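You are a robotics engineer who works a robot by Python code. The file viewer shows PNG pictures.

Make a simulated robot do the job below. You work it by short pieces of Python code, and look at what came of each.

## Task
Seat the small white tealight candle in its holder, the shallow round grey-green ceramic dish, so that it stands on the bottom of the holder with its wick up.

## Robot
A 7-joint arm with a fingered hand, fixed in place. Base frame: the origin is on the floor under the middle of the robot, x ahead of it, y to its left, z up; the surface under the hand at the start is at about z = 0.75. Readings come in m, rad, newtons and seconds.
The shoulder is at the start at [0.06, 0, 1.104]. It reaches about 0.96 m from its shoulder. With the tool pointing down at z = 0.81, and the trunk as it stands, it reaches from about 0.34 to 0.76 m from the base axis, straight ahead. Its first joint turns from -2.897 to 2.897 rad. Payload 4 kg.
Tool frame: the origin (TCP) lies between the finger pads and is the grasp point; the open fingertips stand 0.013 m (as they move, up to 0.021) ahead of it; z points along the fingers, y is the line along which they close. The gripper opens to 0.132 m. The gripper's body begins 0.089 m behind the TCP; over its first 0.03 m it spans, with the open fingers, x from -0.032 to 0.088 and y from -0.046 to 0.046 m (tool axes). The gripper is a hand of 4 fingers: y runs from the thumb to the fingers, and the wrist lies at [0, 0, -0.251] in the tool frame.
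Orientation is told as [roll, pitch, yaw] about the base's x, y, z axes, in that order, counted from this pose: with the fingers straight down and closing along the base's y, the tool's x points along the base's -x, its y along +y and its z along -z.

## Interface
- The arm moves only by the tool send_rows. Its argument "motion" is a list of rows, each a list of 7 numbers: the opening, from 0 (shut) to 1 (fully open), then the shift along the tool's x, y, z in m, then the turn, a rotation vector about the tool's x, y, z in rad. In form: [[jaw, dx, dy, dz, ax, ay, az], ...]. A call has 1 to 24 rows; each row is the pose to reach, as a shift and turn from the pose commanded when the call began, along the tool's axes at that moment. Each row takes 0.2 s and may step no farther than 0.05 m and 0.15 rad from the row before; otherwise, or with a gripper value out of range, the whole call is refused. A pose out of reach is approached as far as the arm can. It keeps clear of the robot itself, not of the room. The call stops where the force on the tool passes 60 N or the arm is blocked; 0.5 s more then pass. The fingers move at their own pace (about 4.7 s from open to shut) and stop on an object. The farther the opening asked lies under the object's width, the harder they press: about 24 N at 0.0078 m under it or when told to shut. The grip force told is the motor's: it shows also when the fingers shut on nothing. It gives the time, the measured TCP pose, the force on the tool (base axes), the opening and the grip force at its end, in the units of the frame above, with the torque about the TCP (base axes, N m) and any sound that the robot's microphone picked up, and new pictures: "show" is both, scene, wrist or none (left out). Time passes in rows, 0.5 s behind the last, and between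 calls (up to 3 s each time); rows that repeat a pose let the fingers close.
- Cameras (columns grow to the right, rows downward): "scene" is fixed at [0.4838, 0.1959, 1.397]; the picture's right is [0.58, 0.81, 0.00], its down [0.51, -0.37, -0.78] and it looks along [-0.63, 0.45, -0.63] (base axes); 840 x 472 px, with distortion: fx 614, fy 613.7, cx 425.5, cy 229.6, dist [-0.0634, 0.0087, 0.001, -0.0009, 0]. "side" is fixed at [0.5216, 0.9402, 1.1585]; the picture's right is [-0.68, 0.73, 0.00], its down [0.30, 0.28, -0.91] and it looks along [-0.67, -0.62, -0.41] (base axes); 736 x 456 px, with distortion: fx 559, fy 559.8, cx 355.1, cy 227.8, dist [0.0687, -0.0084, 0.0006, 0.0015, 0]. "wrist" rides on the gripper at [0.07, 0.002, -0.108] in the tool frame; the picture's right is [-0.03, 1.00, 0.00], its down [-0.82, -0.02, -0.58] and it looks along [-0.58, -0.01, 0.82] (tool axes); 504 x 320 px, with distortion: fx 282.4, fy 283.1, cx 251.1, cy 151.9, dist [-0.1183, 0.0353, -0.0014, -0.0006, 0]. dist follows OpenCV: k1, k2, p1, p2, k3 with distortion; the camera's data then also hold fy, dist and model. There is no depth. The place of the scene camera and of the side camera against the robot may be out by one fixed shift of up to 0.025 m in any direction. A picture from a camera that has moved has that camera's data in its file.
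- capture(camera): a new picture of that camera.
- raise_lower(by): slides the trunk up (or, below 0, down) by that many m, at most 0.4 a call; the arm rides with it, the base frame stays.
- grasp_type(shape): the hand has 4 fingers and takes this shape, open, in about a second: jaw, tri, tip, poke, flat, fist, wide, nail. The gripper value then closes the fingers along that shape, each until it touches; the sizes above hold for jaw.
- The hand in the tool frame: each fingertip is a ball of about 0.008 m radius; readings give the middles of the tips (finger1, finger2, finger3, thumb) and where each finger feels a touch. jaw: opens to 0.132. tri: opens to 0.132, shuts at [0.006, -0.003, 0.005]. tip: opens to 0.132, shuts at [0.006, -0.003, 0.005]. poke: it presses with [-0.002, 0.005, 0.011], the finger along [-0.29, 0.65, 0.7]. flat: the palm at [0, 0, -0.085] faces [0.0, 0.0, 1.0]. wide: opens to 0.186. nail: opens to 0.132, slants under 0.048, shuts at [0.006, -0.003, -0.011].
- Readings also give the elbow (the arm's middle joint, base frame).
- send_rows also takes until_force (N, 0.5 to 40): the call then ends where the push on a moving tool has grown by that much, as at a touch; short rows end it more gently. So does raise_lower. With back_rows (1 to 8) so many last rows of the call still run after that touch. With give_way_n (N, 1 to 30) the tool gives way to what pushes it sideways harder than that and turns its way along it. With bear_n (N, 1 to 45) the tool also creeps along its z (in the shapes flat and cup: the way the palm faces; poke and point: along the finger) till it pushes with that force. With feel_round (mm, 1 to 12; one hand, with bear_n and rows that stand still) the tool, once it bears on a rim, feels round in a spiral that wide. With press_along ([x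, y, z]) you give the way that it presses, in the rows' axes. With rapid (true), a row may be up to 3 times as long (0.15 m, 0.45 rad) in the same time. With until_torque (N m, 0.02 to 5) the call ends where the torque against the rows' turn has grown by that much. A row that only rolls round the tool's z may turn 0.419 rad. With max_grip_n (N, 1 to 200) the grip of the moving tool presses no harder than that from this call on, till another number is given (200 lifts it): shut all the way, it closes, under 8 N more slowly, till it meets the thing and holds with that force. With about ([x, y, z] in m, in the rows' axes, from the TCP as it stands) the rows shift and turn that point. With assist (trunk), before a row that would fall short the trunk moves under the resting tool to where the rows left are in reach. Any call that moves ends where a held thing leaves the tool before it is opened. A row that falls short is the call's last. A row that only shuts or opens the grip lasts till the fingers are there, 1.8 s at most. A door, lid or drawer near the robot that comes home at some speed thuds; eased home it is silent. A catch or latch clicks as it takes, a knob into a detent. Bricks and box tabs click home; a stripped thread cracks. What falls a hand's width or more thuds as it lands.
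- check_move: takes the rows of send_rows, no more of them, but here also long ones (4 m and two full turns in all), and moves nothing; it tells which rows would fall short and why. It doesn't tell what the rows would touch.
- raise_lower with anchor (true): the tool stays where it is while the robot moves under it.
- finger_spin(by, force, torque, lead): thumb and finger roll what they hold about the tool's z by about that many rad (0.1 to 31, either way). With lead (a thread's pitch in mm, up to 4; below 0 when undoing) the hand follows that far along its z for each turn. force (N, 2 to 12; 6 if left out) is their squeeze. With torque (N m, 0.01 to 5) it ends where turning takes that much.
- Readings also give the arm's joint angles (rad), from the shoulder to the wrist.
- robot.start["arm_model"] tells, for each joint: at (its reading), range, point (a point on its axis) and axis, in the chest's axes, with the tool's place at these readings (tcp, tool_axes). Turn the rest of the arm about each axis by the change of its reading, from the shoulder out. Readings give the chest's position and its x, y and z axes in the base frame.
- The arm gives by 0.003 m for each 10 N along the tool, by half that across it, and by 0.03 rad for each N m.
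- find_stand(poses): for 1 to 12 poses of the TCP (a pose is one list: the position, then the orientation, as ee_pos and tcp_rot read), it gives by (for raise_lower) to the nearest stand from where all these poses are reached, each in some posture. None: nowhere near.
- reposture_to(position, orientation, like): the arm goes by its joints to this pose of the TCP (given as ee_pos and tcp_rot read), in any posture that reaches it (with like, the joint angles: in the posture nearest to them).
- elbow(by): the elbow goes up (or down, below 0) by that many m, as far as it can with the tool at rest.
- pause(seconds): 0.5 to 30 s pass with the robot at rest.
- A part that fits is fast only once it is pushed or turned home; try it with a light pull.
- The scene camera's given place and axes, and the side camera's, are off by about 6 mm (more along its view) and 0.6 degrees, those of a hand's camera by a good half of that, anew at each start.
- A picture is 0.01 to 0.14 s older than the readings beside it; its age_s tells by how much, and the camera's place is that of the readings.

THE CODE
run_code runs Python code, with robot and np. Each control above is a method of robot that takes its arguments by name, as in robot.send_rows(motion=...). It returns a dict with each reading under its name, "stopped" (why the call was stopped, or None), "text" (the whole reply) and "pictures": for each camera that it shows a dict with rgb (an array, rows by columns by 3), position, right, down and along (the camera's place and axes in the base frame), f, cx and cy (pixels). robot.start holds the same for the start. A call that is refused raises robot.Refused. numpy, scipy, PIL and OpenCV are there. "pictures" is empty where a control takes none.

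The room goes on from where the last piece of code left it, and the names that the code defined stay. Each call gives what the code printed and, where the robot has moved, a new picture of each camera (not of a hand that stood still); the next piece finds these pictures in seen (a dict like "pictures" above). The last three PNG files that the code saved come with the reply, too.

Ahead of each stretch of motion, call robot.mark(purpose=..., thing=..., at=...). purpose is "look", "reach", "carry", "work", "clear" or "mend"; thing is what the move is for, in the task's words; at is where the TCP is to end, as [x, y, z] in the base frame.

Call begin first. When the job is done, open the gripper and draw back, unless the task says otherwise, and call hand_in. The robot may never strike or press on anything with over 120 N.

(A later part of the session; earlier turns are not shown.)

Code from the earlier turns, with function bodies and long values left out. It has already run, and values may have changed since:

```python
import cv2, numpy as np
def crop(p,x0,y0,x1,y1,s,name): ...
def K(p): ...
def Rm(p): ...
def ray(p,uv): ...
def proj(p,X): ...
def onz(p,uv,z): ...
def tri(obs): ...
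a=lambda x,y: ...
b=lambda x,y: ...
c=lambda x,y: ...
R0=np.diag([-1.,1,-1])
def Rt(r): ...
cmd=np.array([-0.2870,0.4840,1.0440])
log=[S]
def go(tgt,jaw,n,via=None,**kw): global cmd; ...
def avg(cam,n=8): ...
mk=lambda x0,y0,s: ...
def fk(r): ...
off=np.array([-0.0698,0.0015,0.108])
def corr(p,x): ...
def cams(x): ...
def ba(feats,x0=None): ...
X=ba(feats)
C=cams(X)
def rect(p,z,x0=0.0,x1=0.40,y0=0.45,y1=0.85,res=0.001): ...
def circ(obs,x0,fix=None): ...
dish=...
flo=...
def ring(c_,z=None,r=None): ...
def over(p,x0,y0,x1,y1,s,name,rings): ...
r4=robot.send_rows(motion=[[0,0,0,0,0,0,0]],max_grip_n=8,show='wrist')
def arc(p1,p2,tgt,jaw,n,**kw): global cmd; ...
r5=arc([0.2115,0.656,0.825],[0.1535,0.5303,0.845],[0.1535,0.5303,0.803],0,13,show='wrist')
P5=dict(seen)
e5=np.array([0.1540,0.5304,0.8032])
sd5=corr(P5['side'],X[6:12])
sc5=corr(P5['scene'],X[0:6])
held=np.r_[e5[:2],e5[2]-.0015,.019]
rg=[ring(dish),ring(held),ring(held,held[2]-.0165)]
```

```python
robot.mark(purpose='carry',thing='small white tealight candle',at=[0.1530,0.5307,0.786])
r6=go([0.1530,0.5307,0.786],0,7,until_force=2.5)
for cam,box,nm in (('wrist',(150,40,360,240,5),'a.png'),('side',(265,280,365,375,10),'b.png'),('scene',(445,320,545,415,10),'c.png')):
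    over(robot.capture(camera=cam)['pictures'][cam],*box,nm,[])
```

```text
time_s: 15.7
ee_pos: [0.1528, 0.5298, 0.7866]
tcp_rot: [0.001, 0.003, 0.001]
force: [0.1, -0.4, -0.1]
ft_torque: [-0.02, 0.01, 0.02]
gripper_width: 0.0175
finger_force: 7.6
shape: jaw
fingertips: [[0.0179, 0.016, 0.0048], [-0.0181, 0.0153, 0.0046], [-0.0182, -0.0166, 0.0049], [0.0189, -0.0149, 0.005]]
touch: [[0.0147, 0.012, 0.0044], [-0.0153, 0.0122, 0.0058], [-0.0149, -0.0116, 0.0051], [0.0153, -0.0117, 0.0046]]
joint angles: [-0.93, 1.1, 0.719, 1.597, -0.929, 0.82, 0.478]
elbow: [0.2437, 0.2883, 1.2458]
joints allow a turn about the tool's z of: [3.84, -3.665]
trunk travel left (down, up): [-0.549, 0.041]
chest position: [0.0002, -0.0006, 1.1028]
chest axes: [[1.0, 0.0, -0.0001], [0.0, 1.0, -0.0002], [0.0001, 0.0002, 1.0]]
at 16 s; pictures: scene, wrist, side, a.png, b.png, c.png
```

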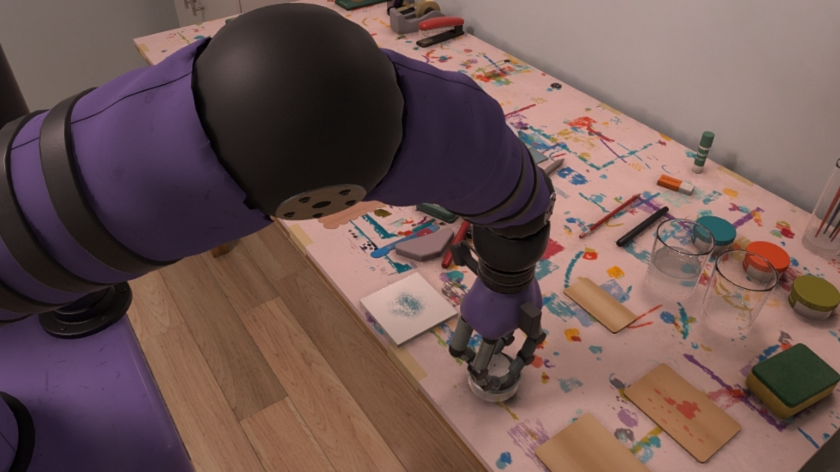

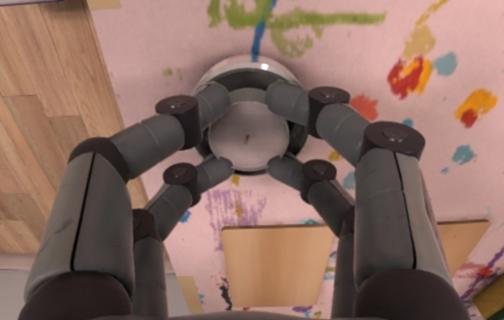

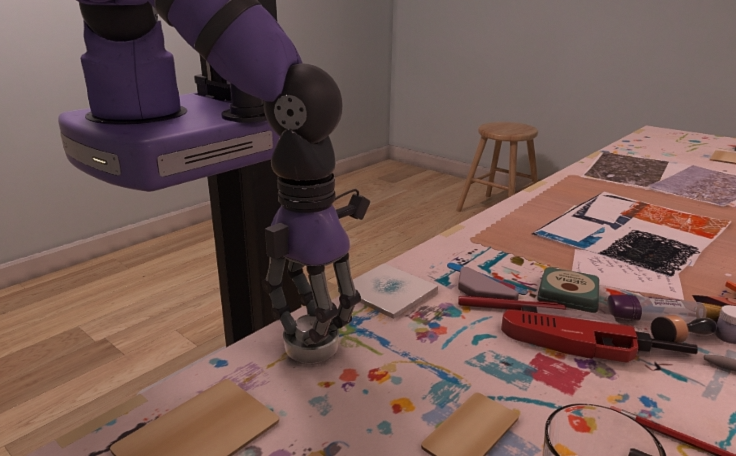

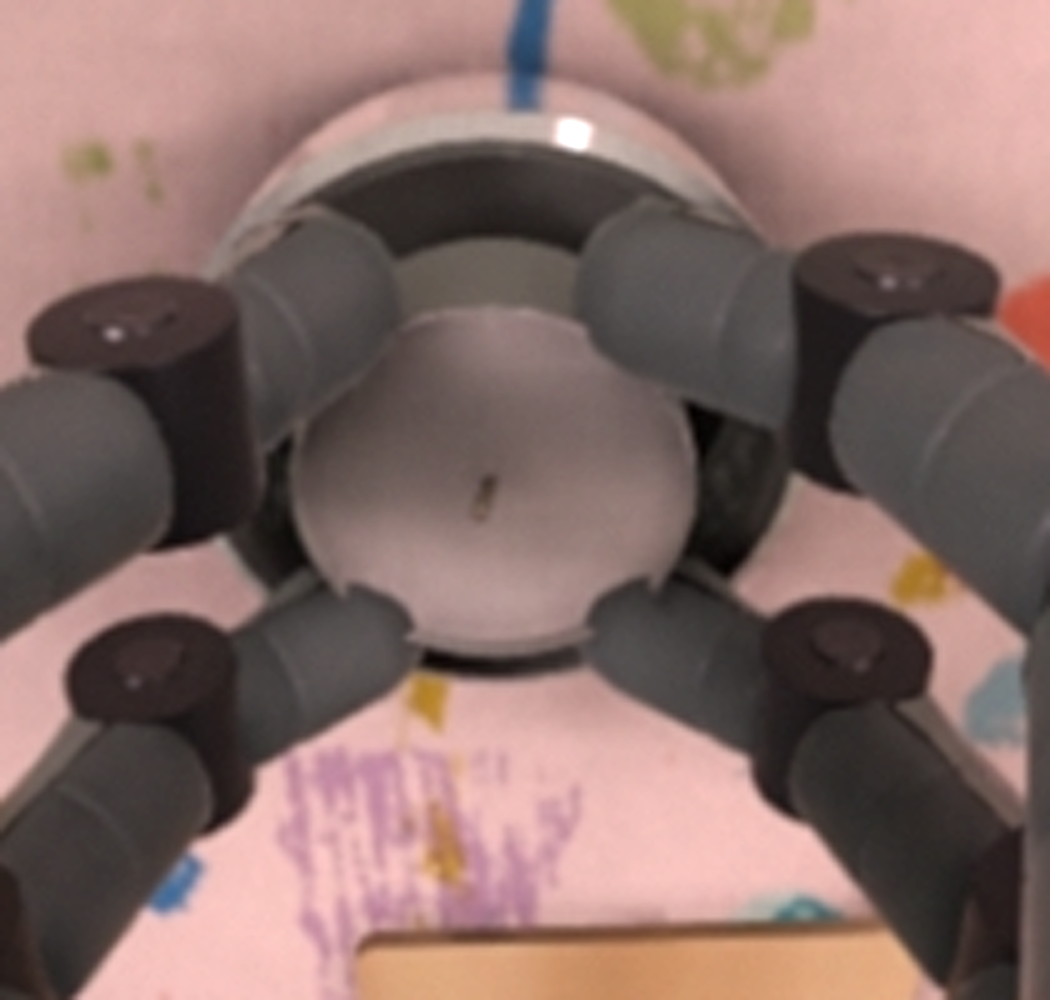

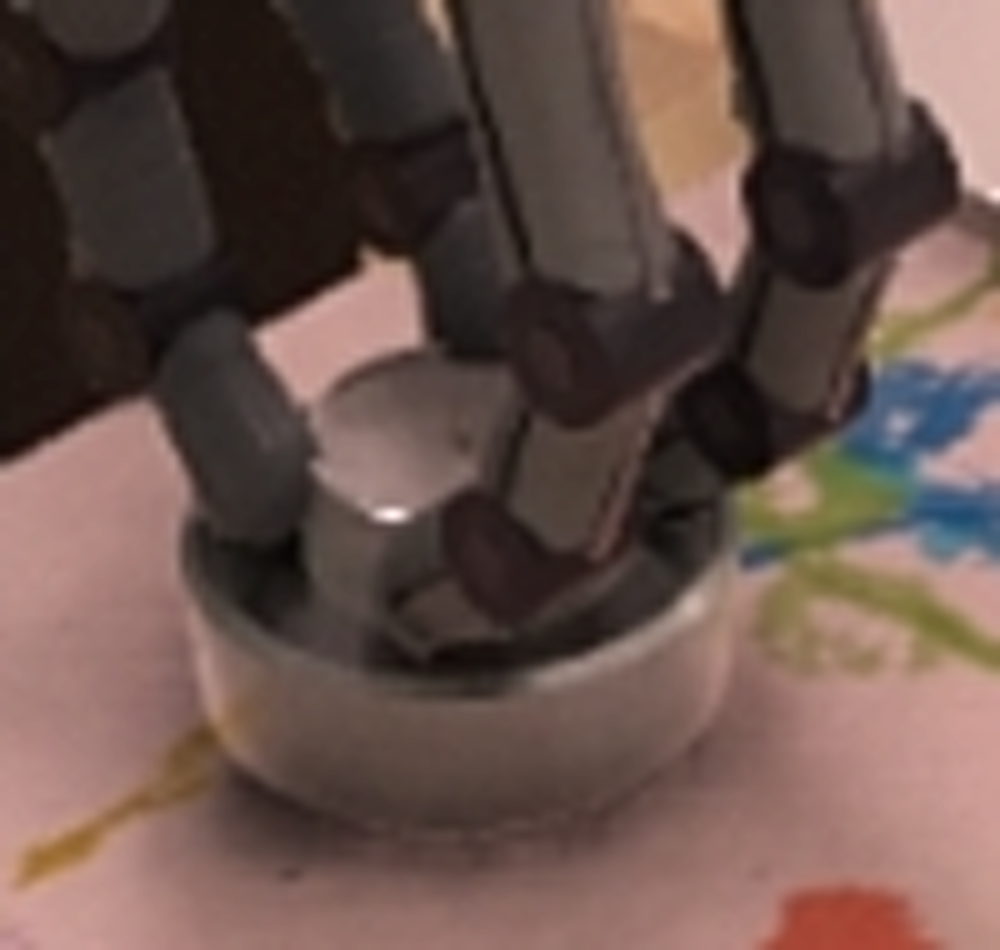

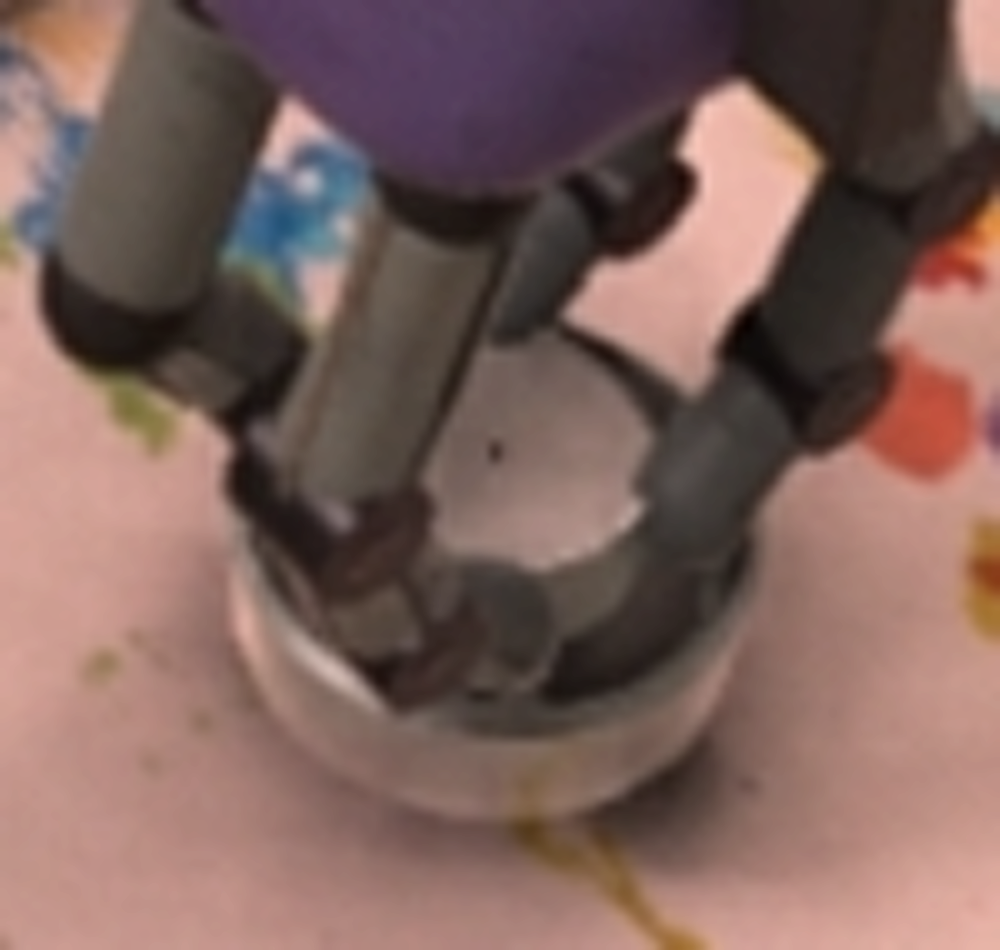

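```python
robot.mark(purpose='clear',thing='small white tealight candle',at=[0.1530,0.5307,0.786])
r7=robot.send_rows(motion=[[j,0,0,0,0,0,0] for j in (0.14,0.17,0.20,0.23)]); print(r7['text'])
for cam,box,nm in (('wrist',(150,40,360,240,5),'a.png'),('side',(265,280,365,375,10),'b.png')):
    over(robot.capture(camera=cam)['pictures'][cam],*box,nm,[])
```

```text
time_s: 17.4
ee_pos: [0.1528, 0.5298, 0.787]
tcp_rot: [0.001, 0.003, 0.001]
force: [-0.3, 0.8, 0.1]
mean force: [0.29, -0.02, 0.33]
ft_torque: [0.02, -0.01, 0.03]
gripper_width: 0.031
finger_force: 0.1
shape: jaw
fingertips: [[0.0184, 0.0221, 0.0042], [-0.0179, 0.0226, 0.0051], [-0.0176, -0.0229, 0.0046], [0.0183, -0.0225, 0.0051]]
joint angles: [-0.93, 1.098, 0.719, 1.597, -0.929, 0.82, 0.478]
elbow: [0.2437, 0.2883, 1.2458]
joints allow a turn about the tool's z of: [3.84, -3.665]
trunk travel left (down, up): [-0.549, 0.041]
chest position: [0.0002, -0.0007, 1.1028]
chest axes: [[1.0, 0.0, -0.0001], [0.0, 1.0, -0.0001], [0.0001, 0.0001, 1.0]]
at 17 s; pictures: scene, wrist, side, a.png, b.png
```

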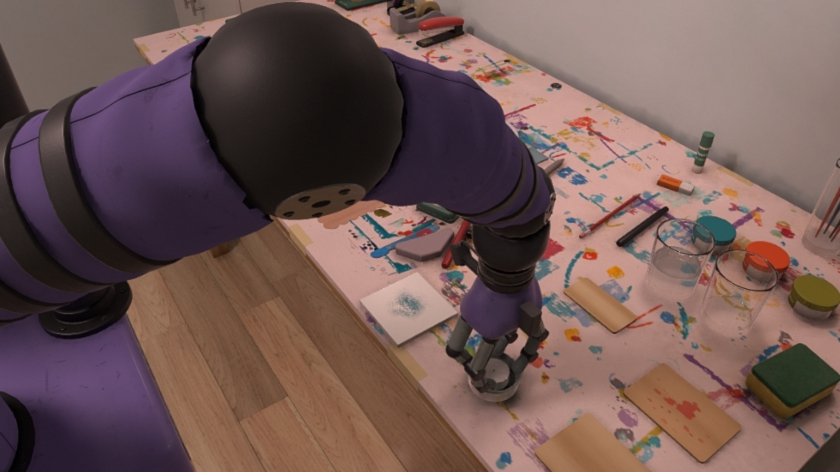

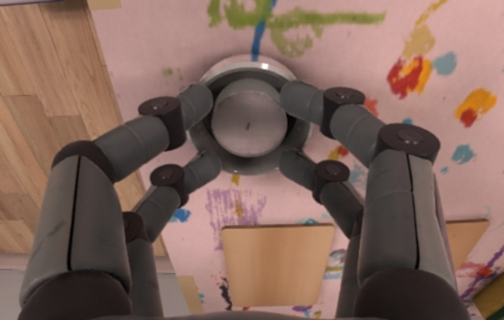

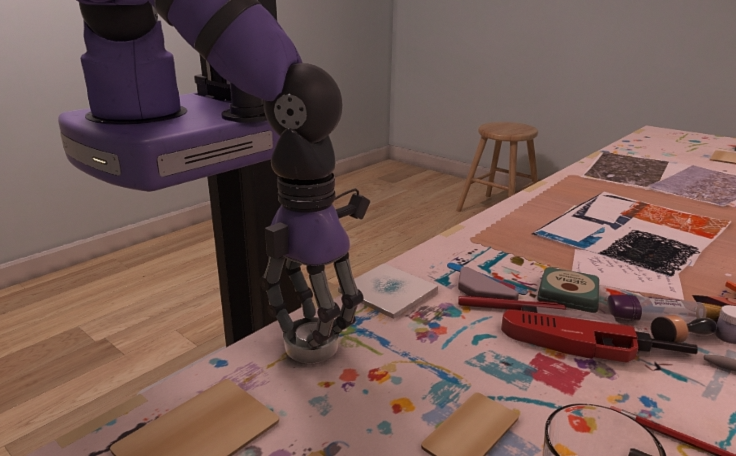

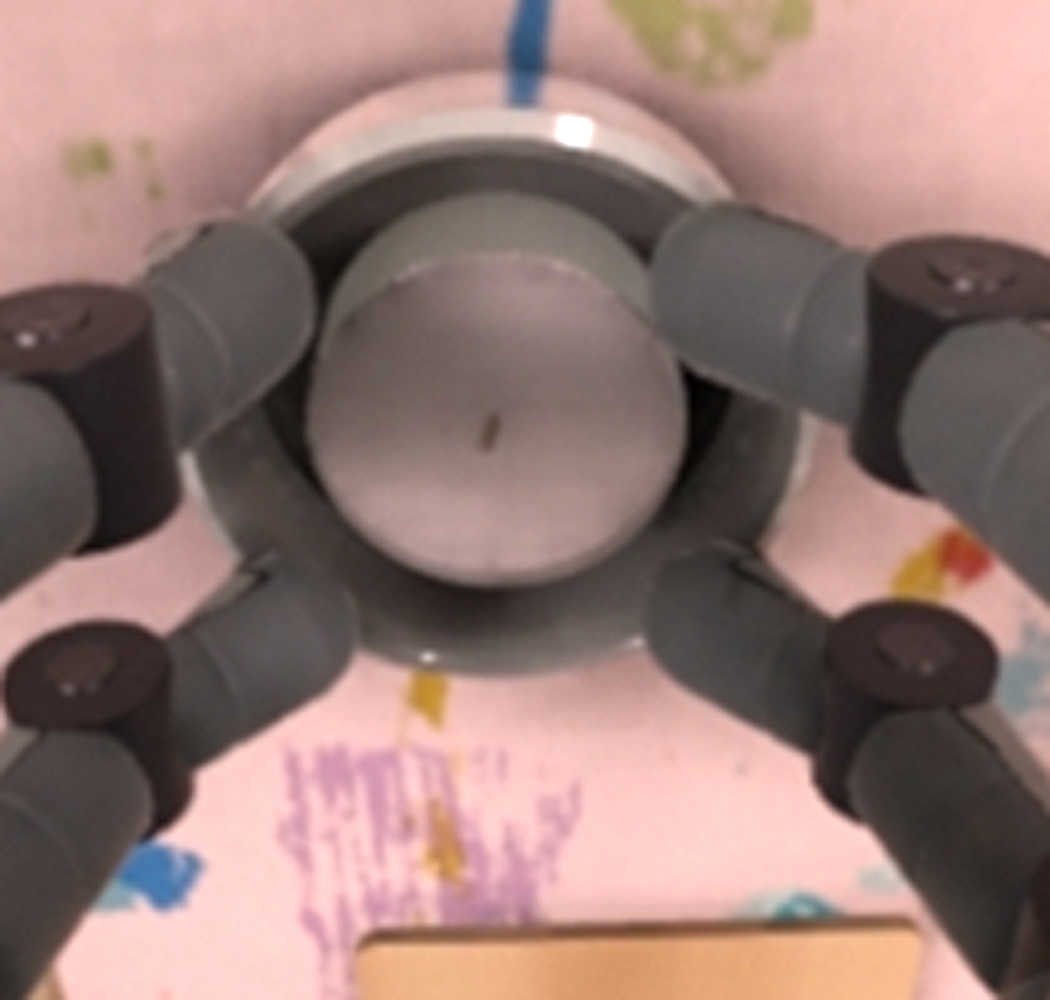

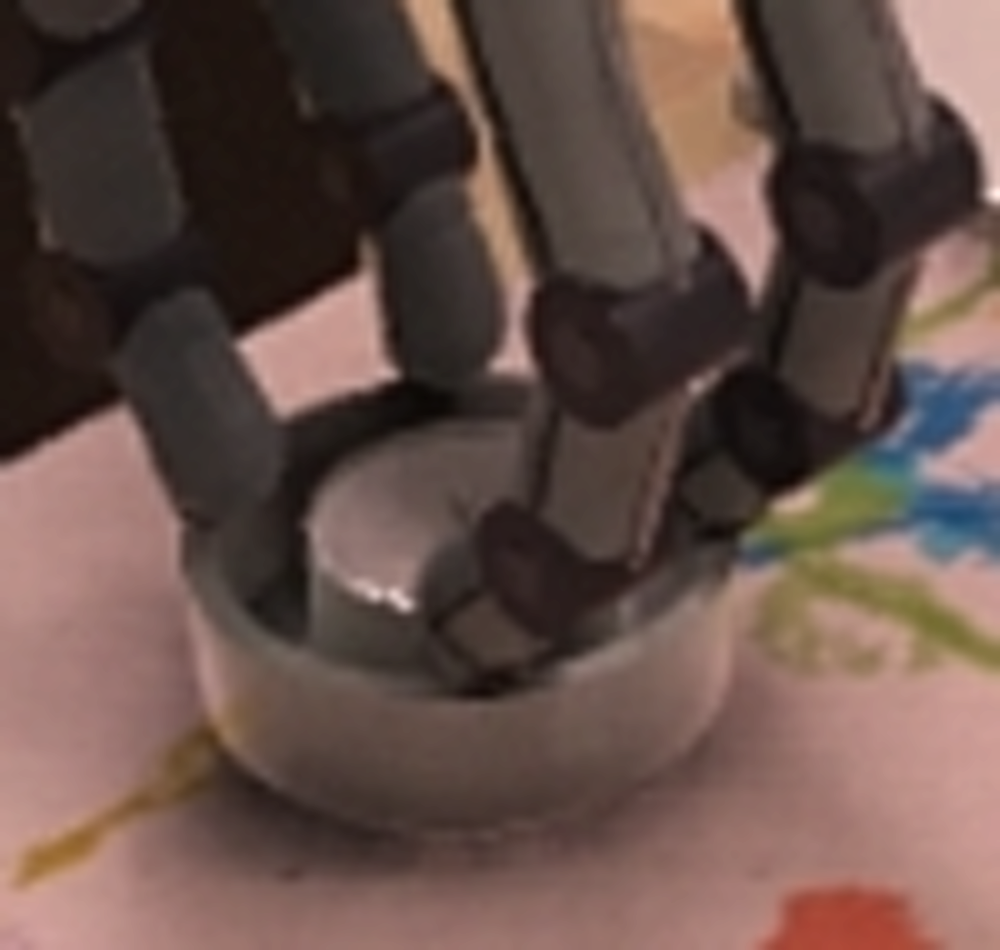

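```python
robot.mark(purpose='clear',thing='small white tealight candle',at=[0.12,0.5307,0.92])
r8=arc([0.153,0.5307,0.84],[0.145,0.5307,0.885],[0.12,0.5307,0.92],lambda t:0.23 if t<0.2 else 0.8,12)
P8={k:robot.capture(camera=k)['pictures'][k] for k in ('wrist','side','scene')}
rg=[ring(dish)]
C['w8']=corr(P8['wrist'],X[12:18])
over(C['w8'],195,30,305,140,8,'a.png',rg);over(corr(P8['side'],X[6:12]),265,295,365,375,10,'b.png',rg);over(corr(P8['scene'],X[0:6]),445,335,545,415,10,'c.png',rg)
```

```text
time_s: 20.1
ee_pos: [0.1197, 0.5286, 0.9208]
tcp_rot: [0.001, 0.003, 0.001]
force: [1.3, -0.7, -0.5]
ft_torque: [-0.03, -0.02, -0.01]
gripper_width: 0.1038
finger_force: 0.1
shape: jaw
fingertips: [[0.0178, 0.0613, 0.0048], [-0.0182, 0.06, 0.0047], [-0.0183, -0.0606, 0.0056], [0.0179, -0.0614, 0.0049]]
joint angles: [-0.897, 0.876, 0.874, 1.621, -0.764, 1.019, 0.447]
elbow: [0.2251, 0.2507, 1.3204]
joints allow a turn about the tool's z of: [3.491, -3.665]
trunk travel left (down, up): [-0.549, 0.041]
chest position: [0.0002, -0.0006, 1.1029]
chest axes: [[1.0, 0.0, -0.0001], [0.0, 1.0, -0.0002], [0.0001, 0.0002, 1.0]]
at 20 s; pictures: scene, wrist, side, a.png, b.png, c.png
```

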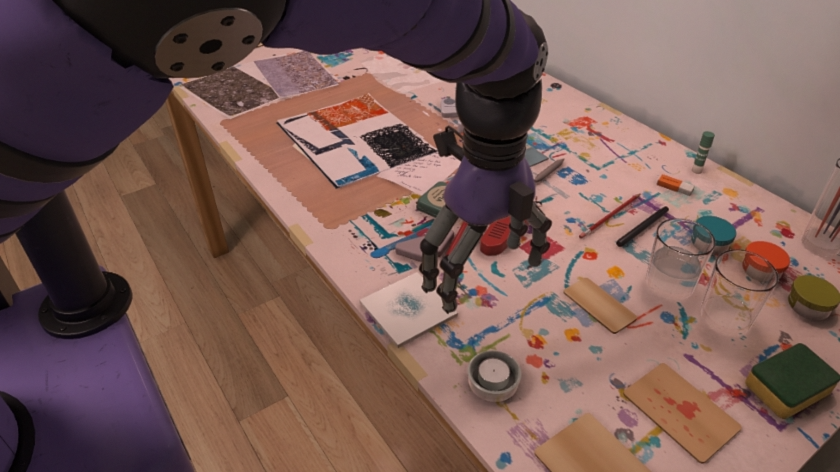

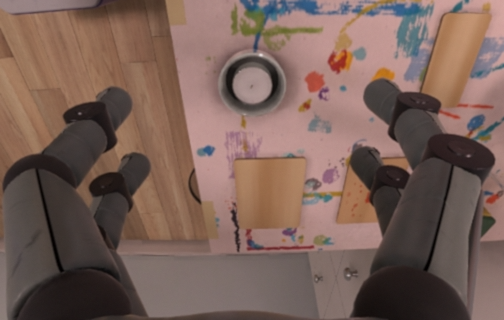

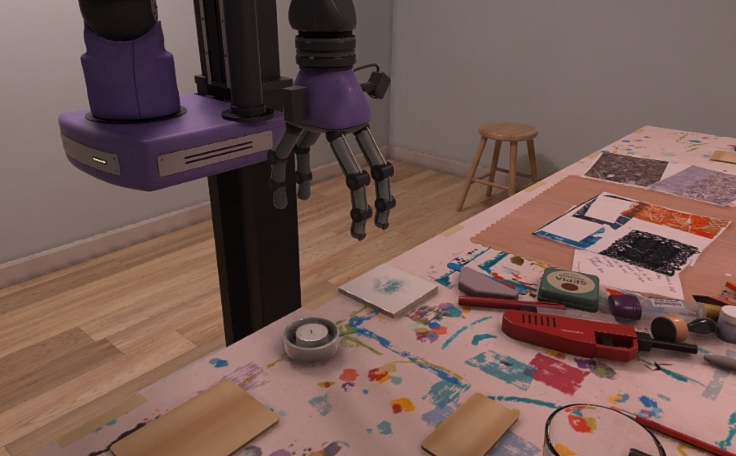

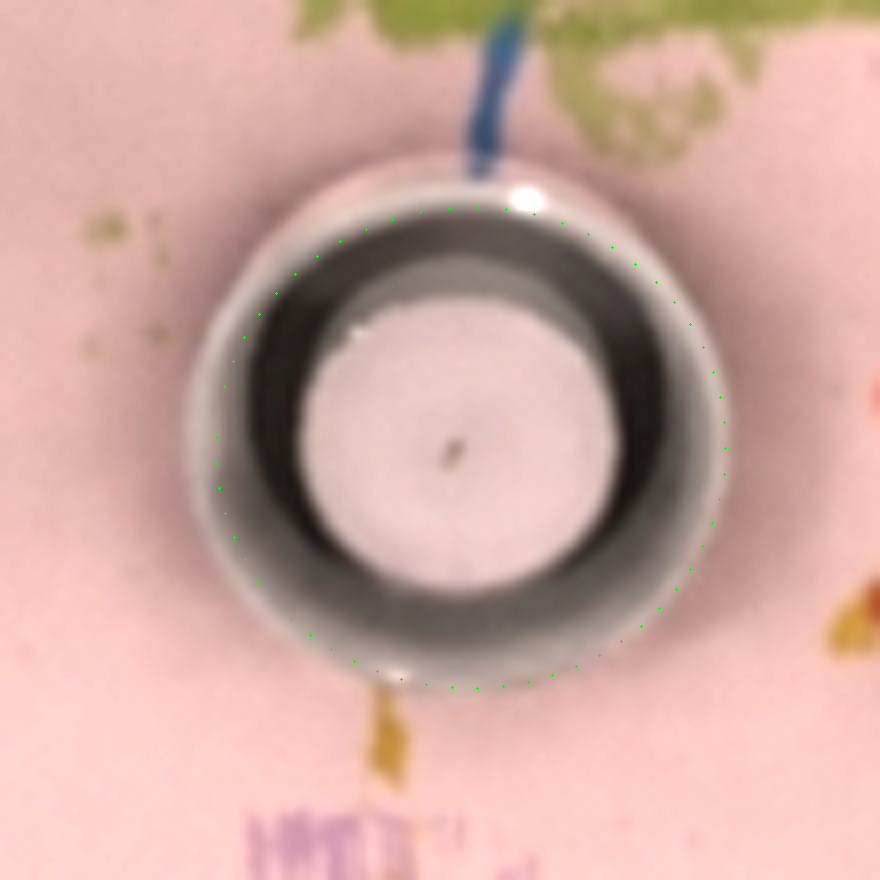

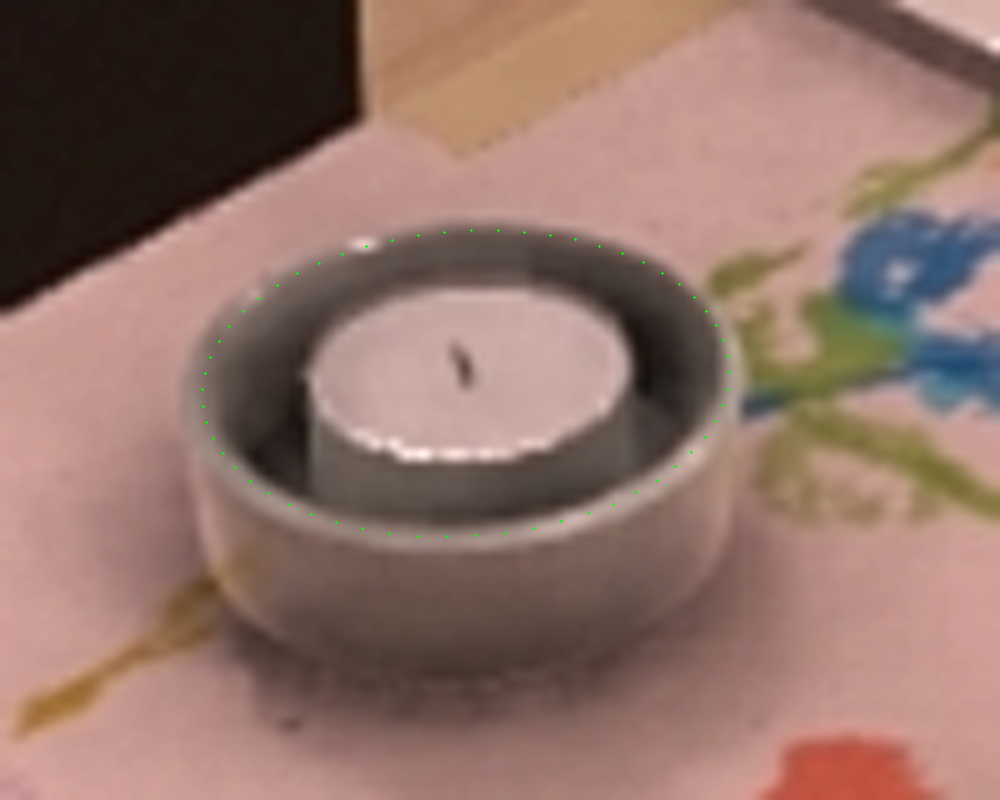

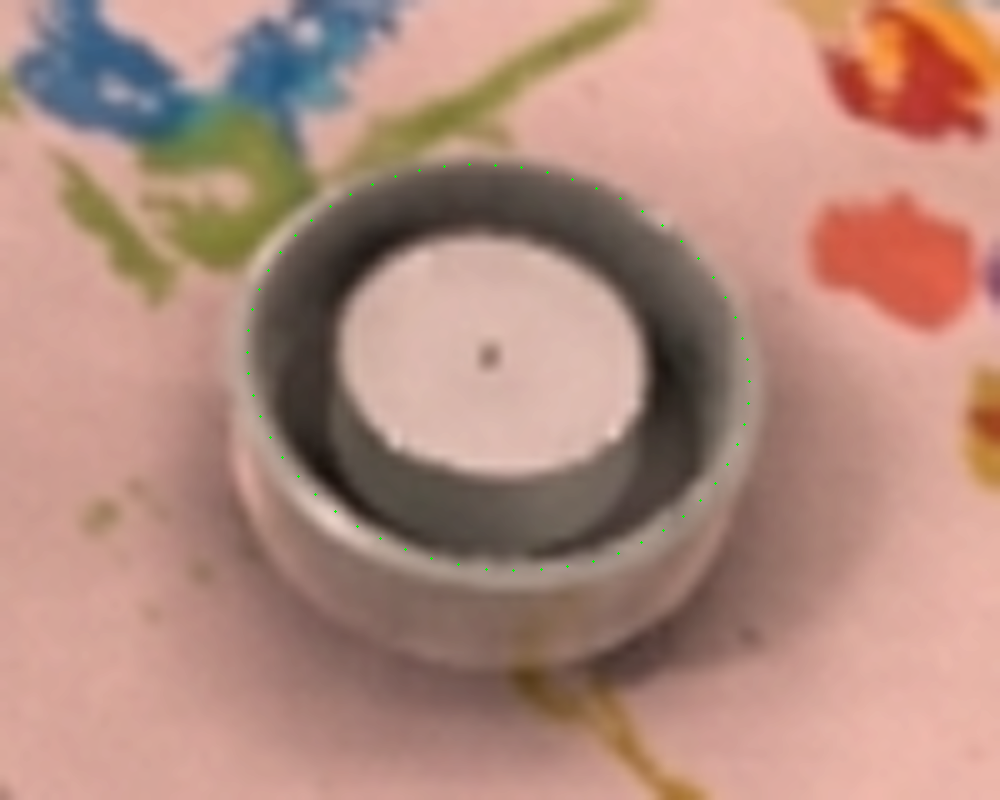

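```python
s8=mk(265,295,10); c8=mk(445,335,10)
fin=circ([(C['side'],[s8(306,375),s8(637,365),s8(472,276),s8(470,458)]),(C['scene'],[c8(335,350),c8(653,360),c8(485,226),c8(502,478)])],[.153,.53,.774,.019])
print('base z',fin[2]-.0165,'floor',flo[2],'offset',fin[:2]-dish[:2])
```

```text
[0.1527 0.5308 0.7739 0.0192] 0.42834589434883386
base z 0.7573527175440841 floor 0.7583454373822869 offset [-0.0009  0.0001]
at 20 s; pictures: none, as the robot has not moved
```

Request:
hand_in()

```text
Handed in.
```

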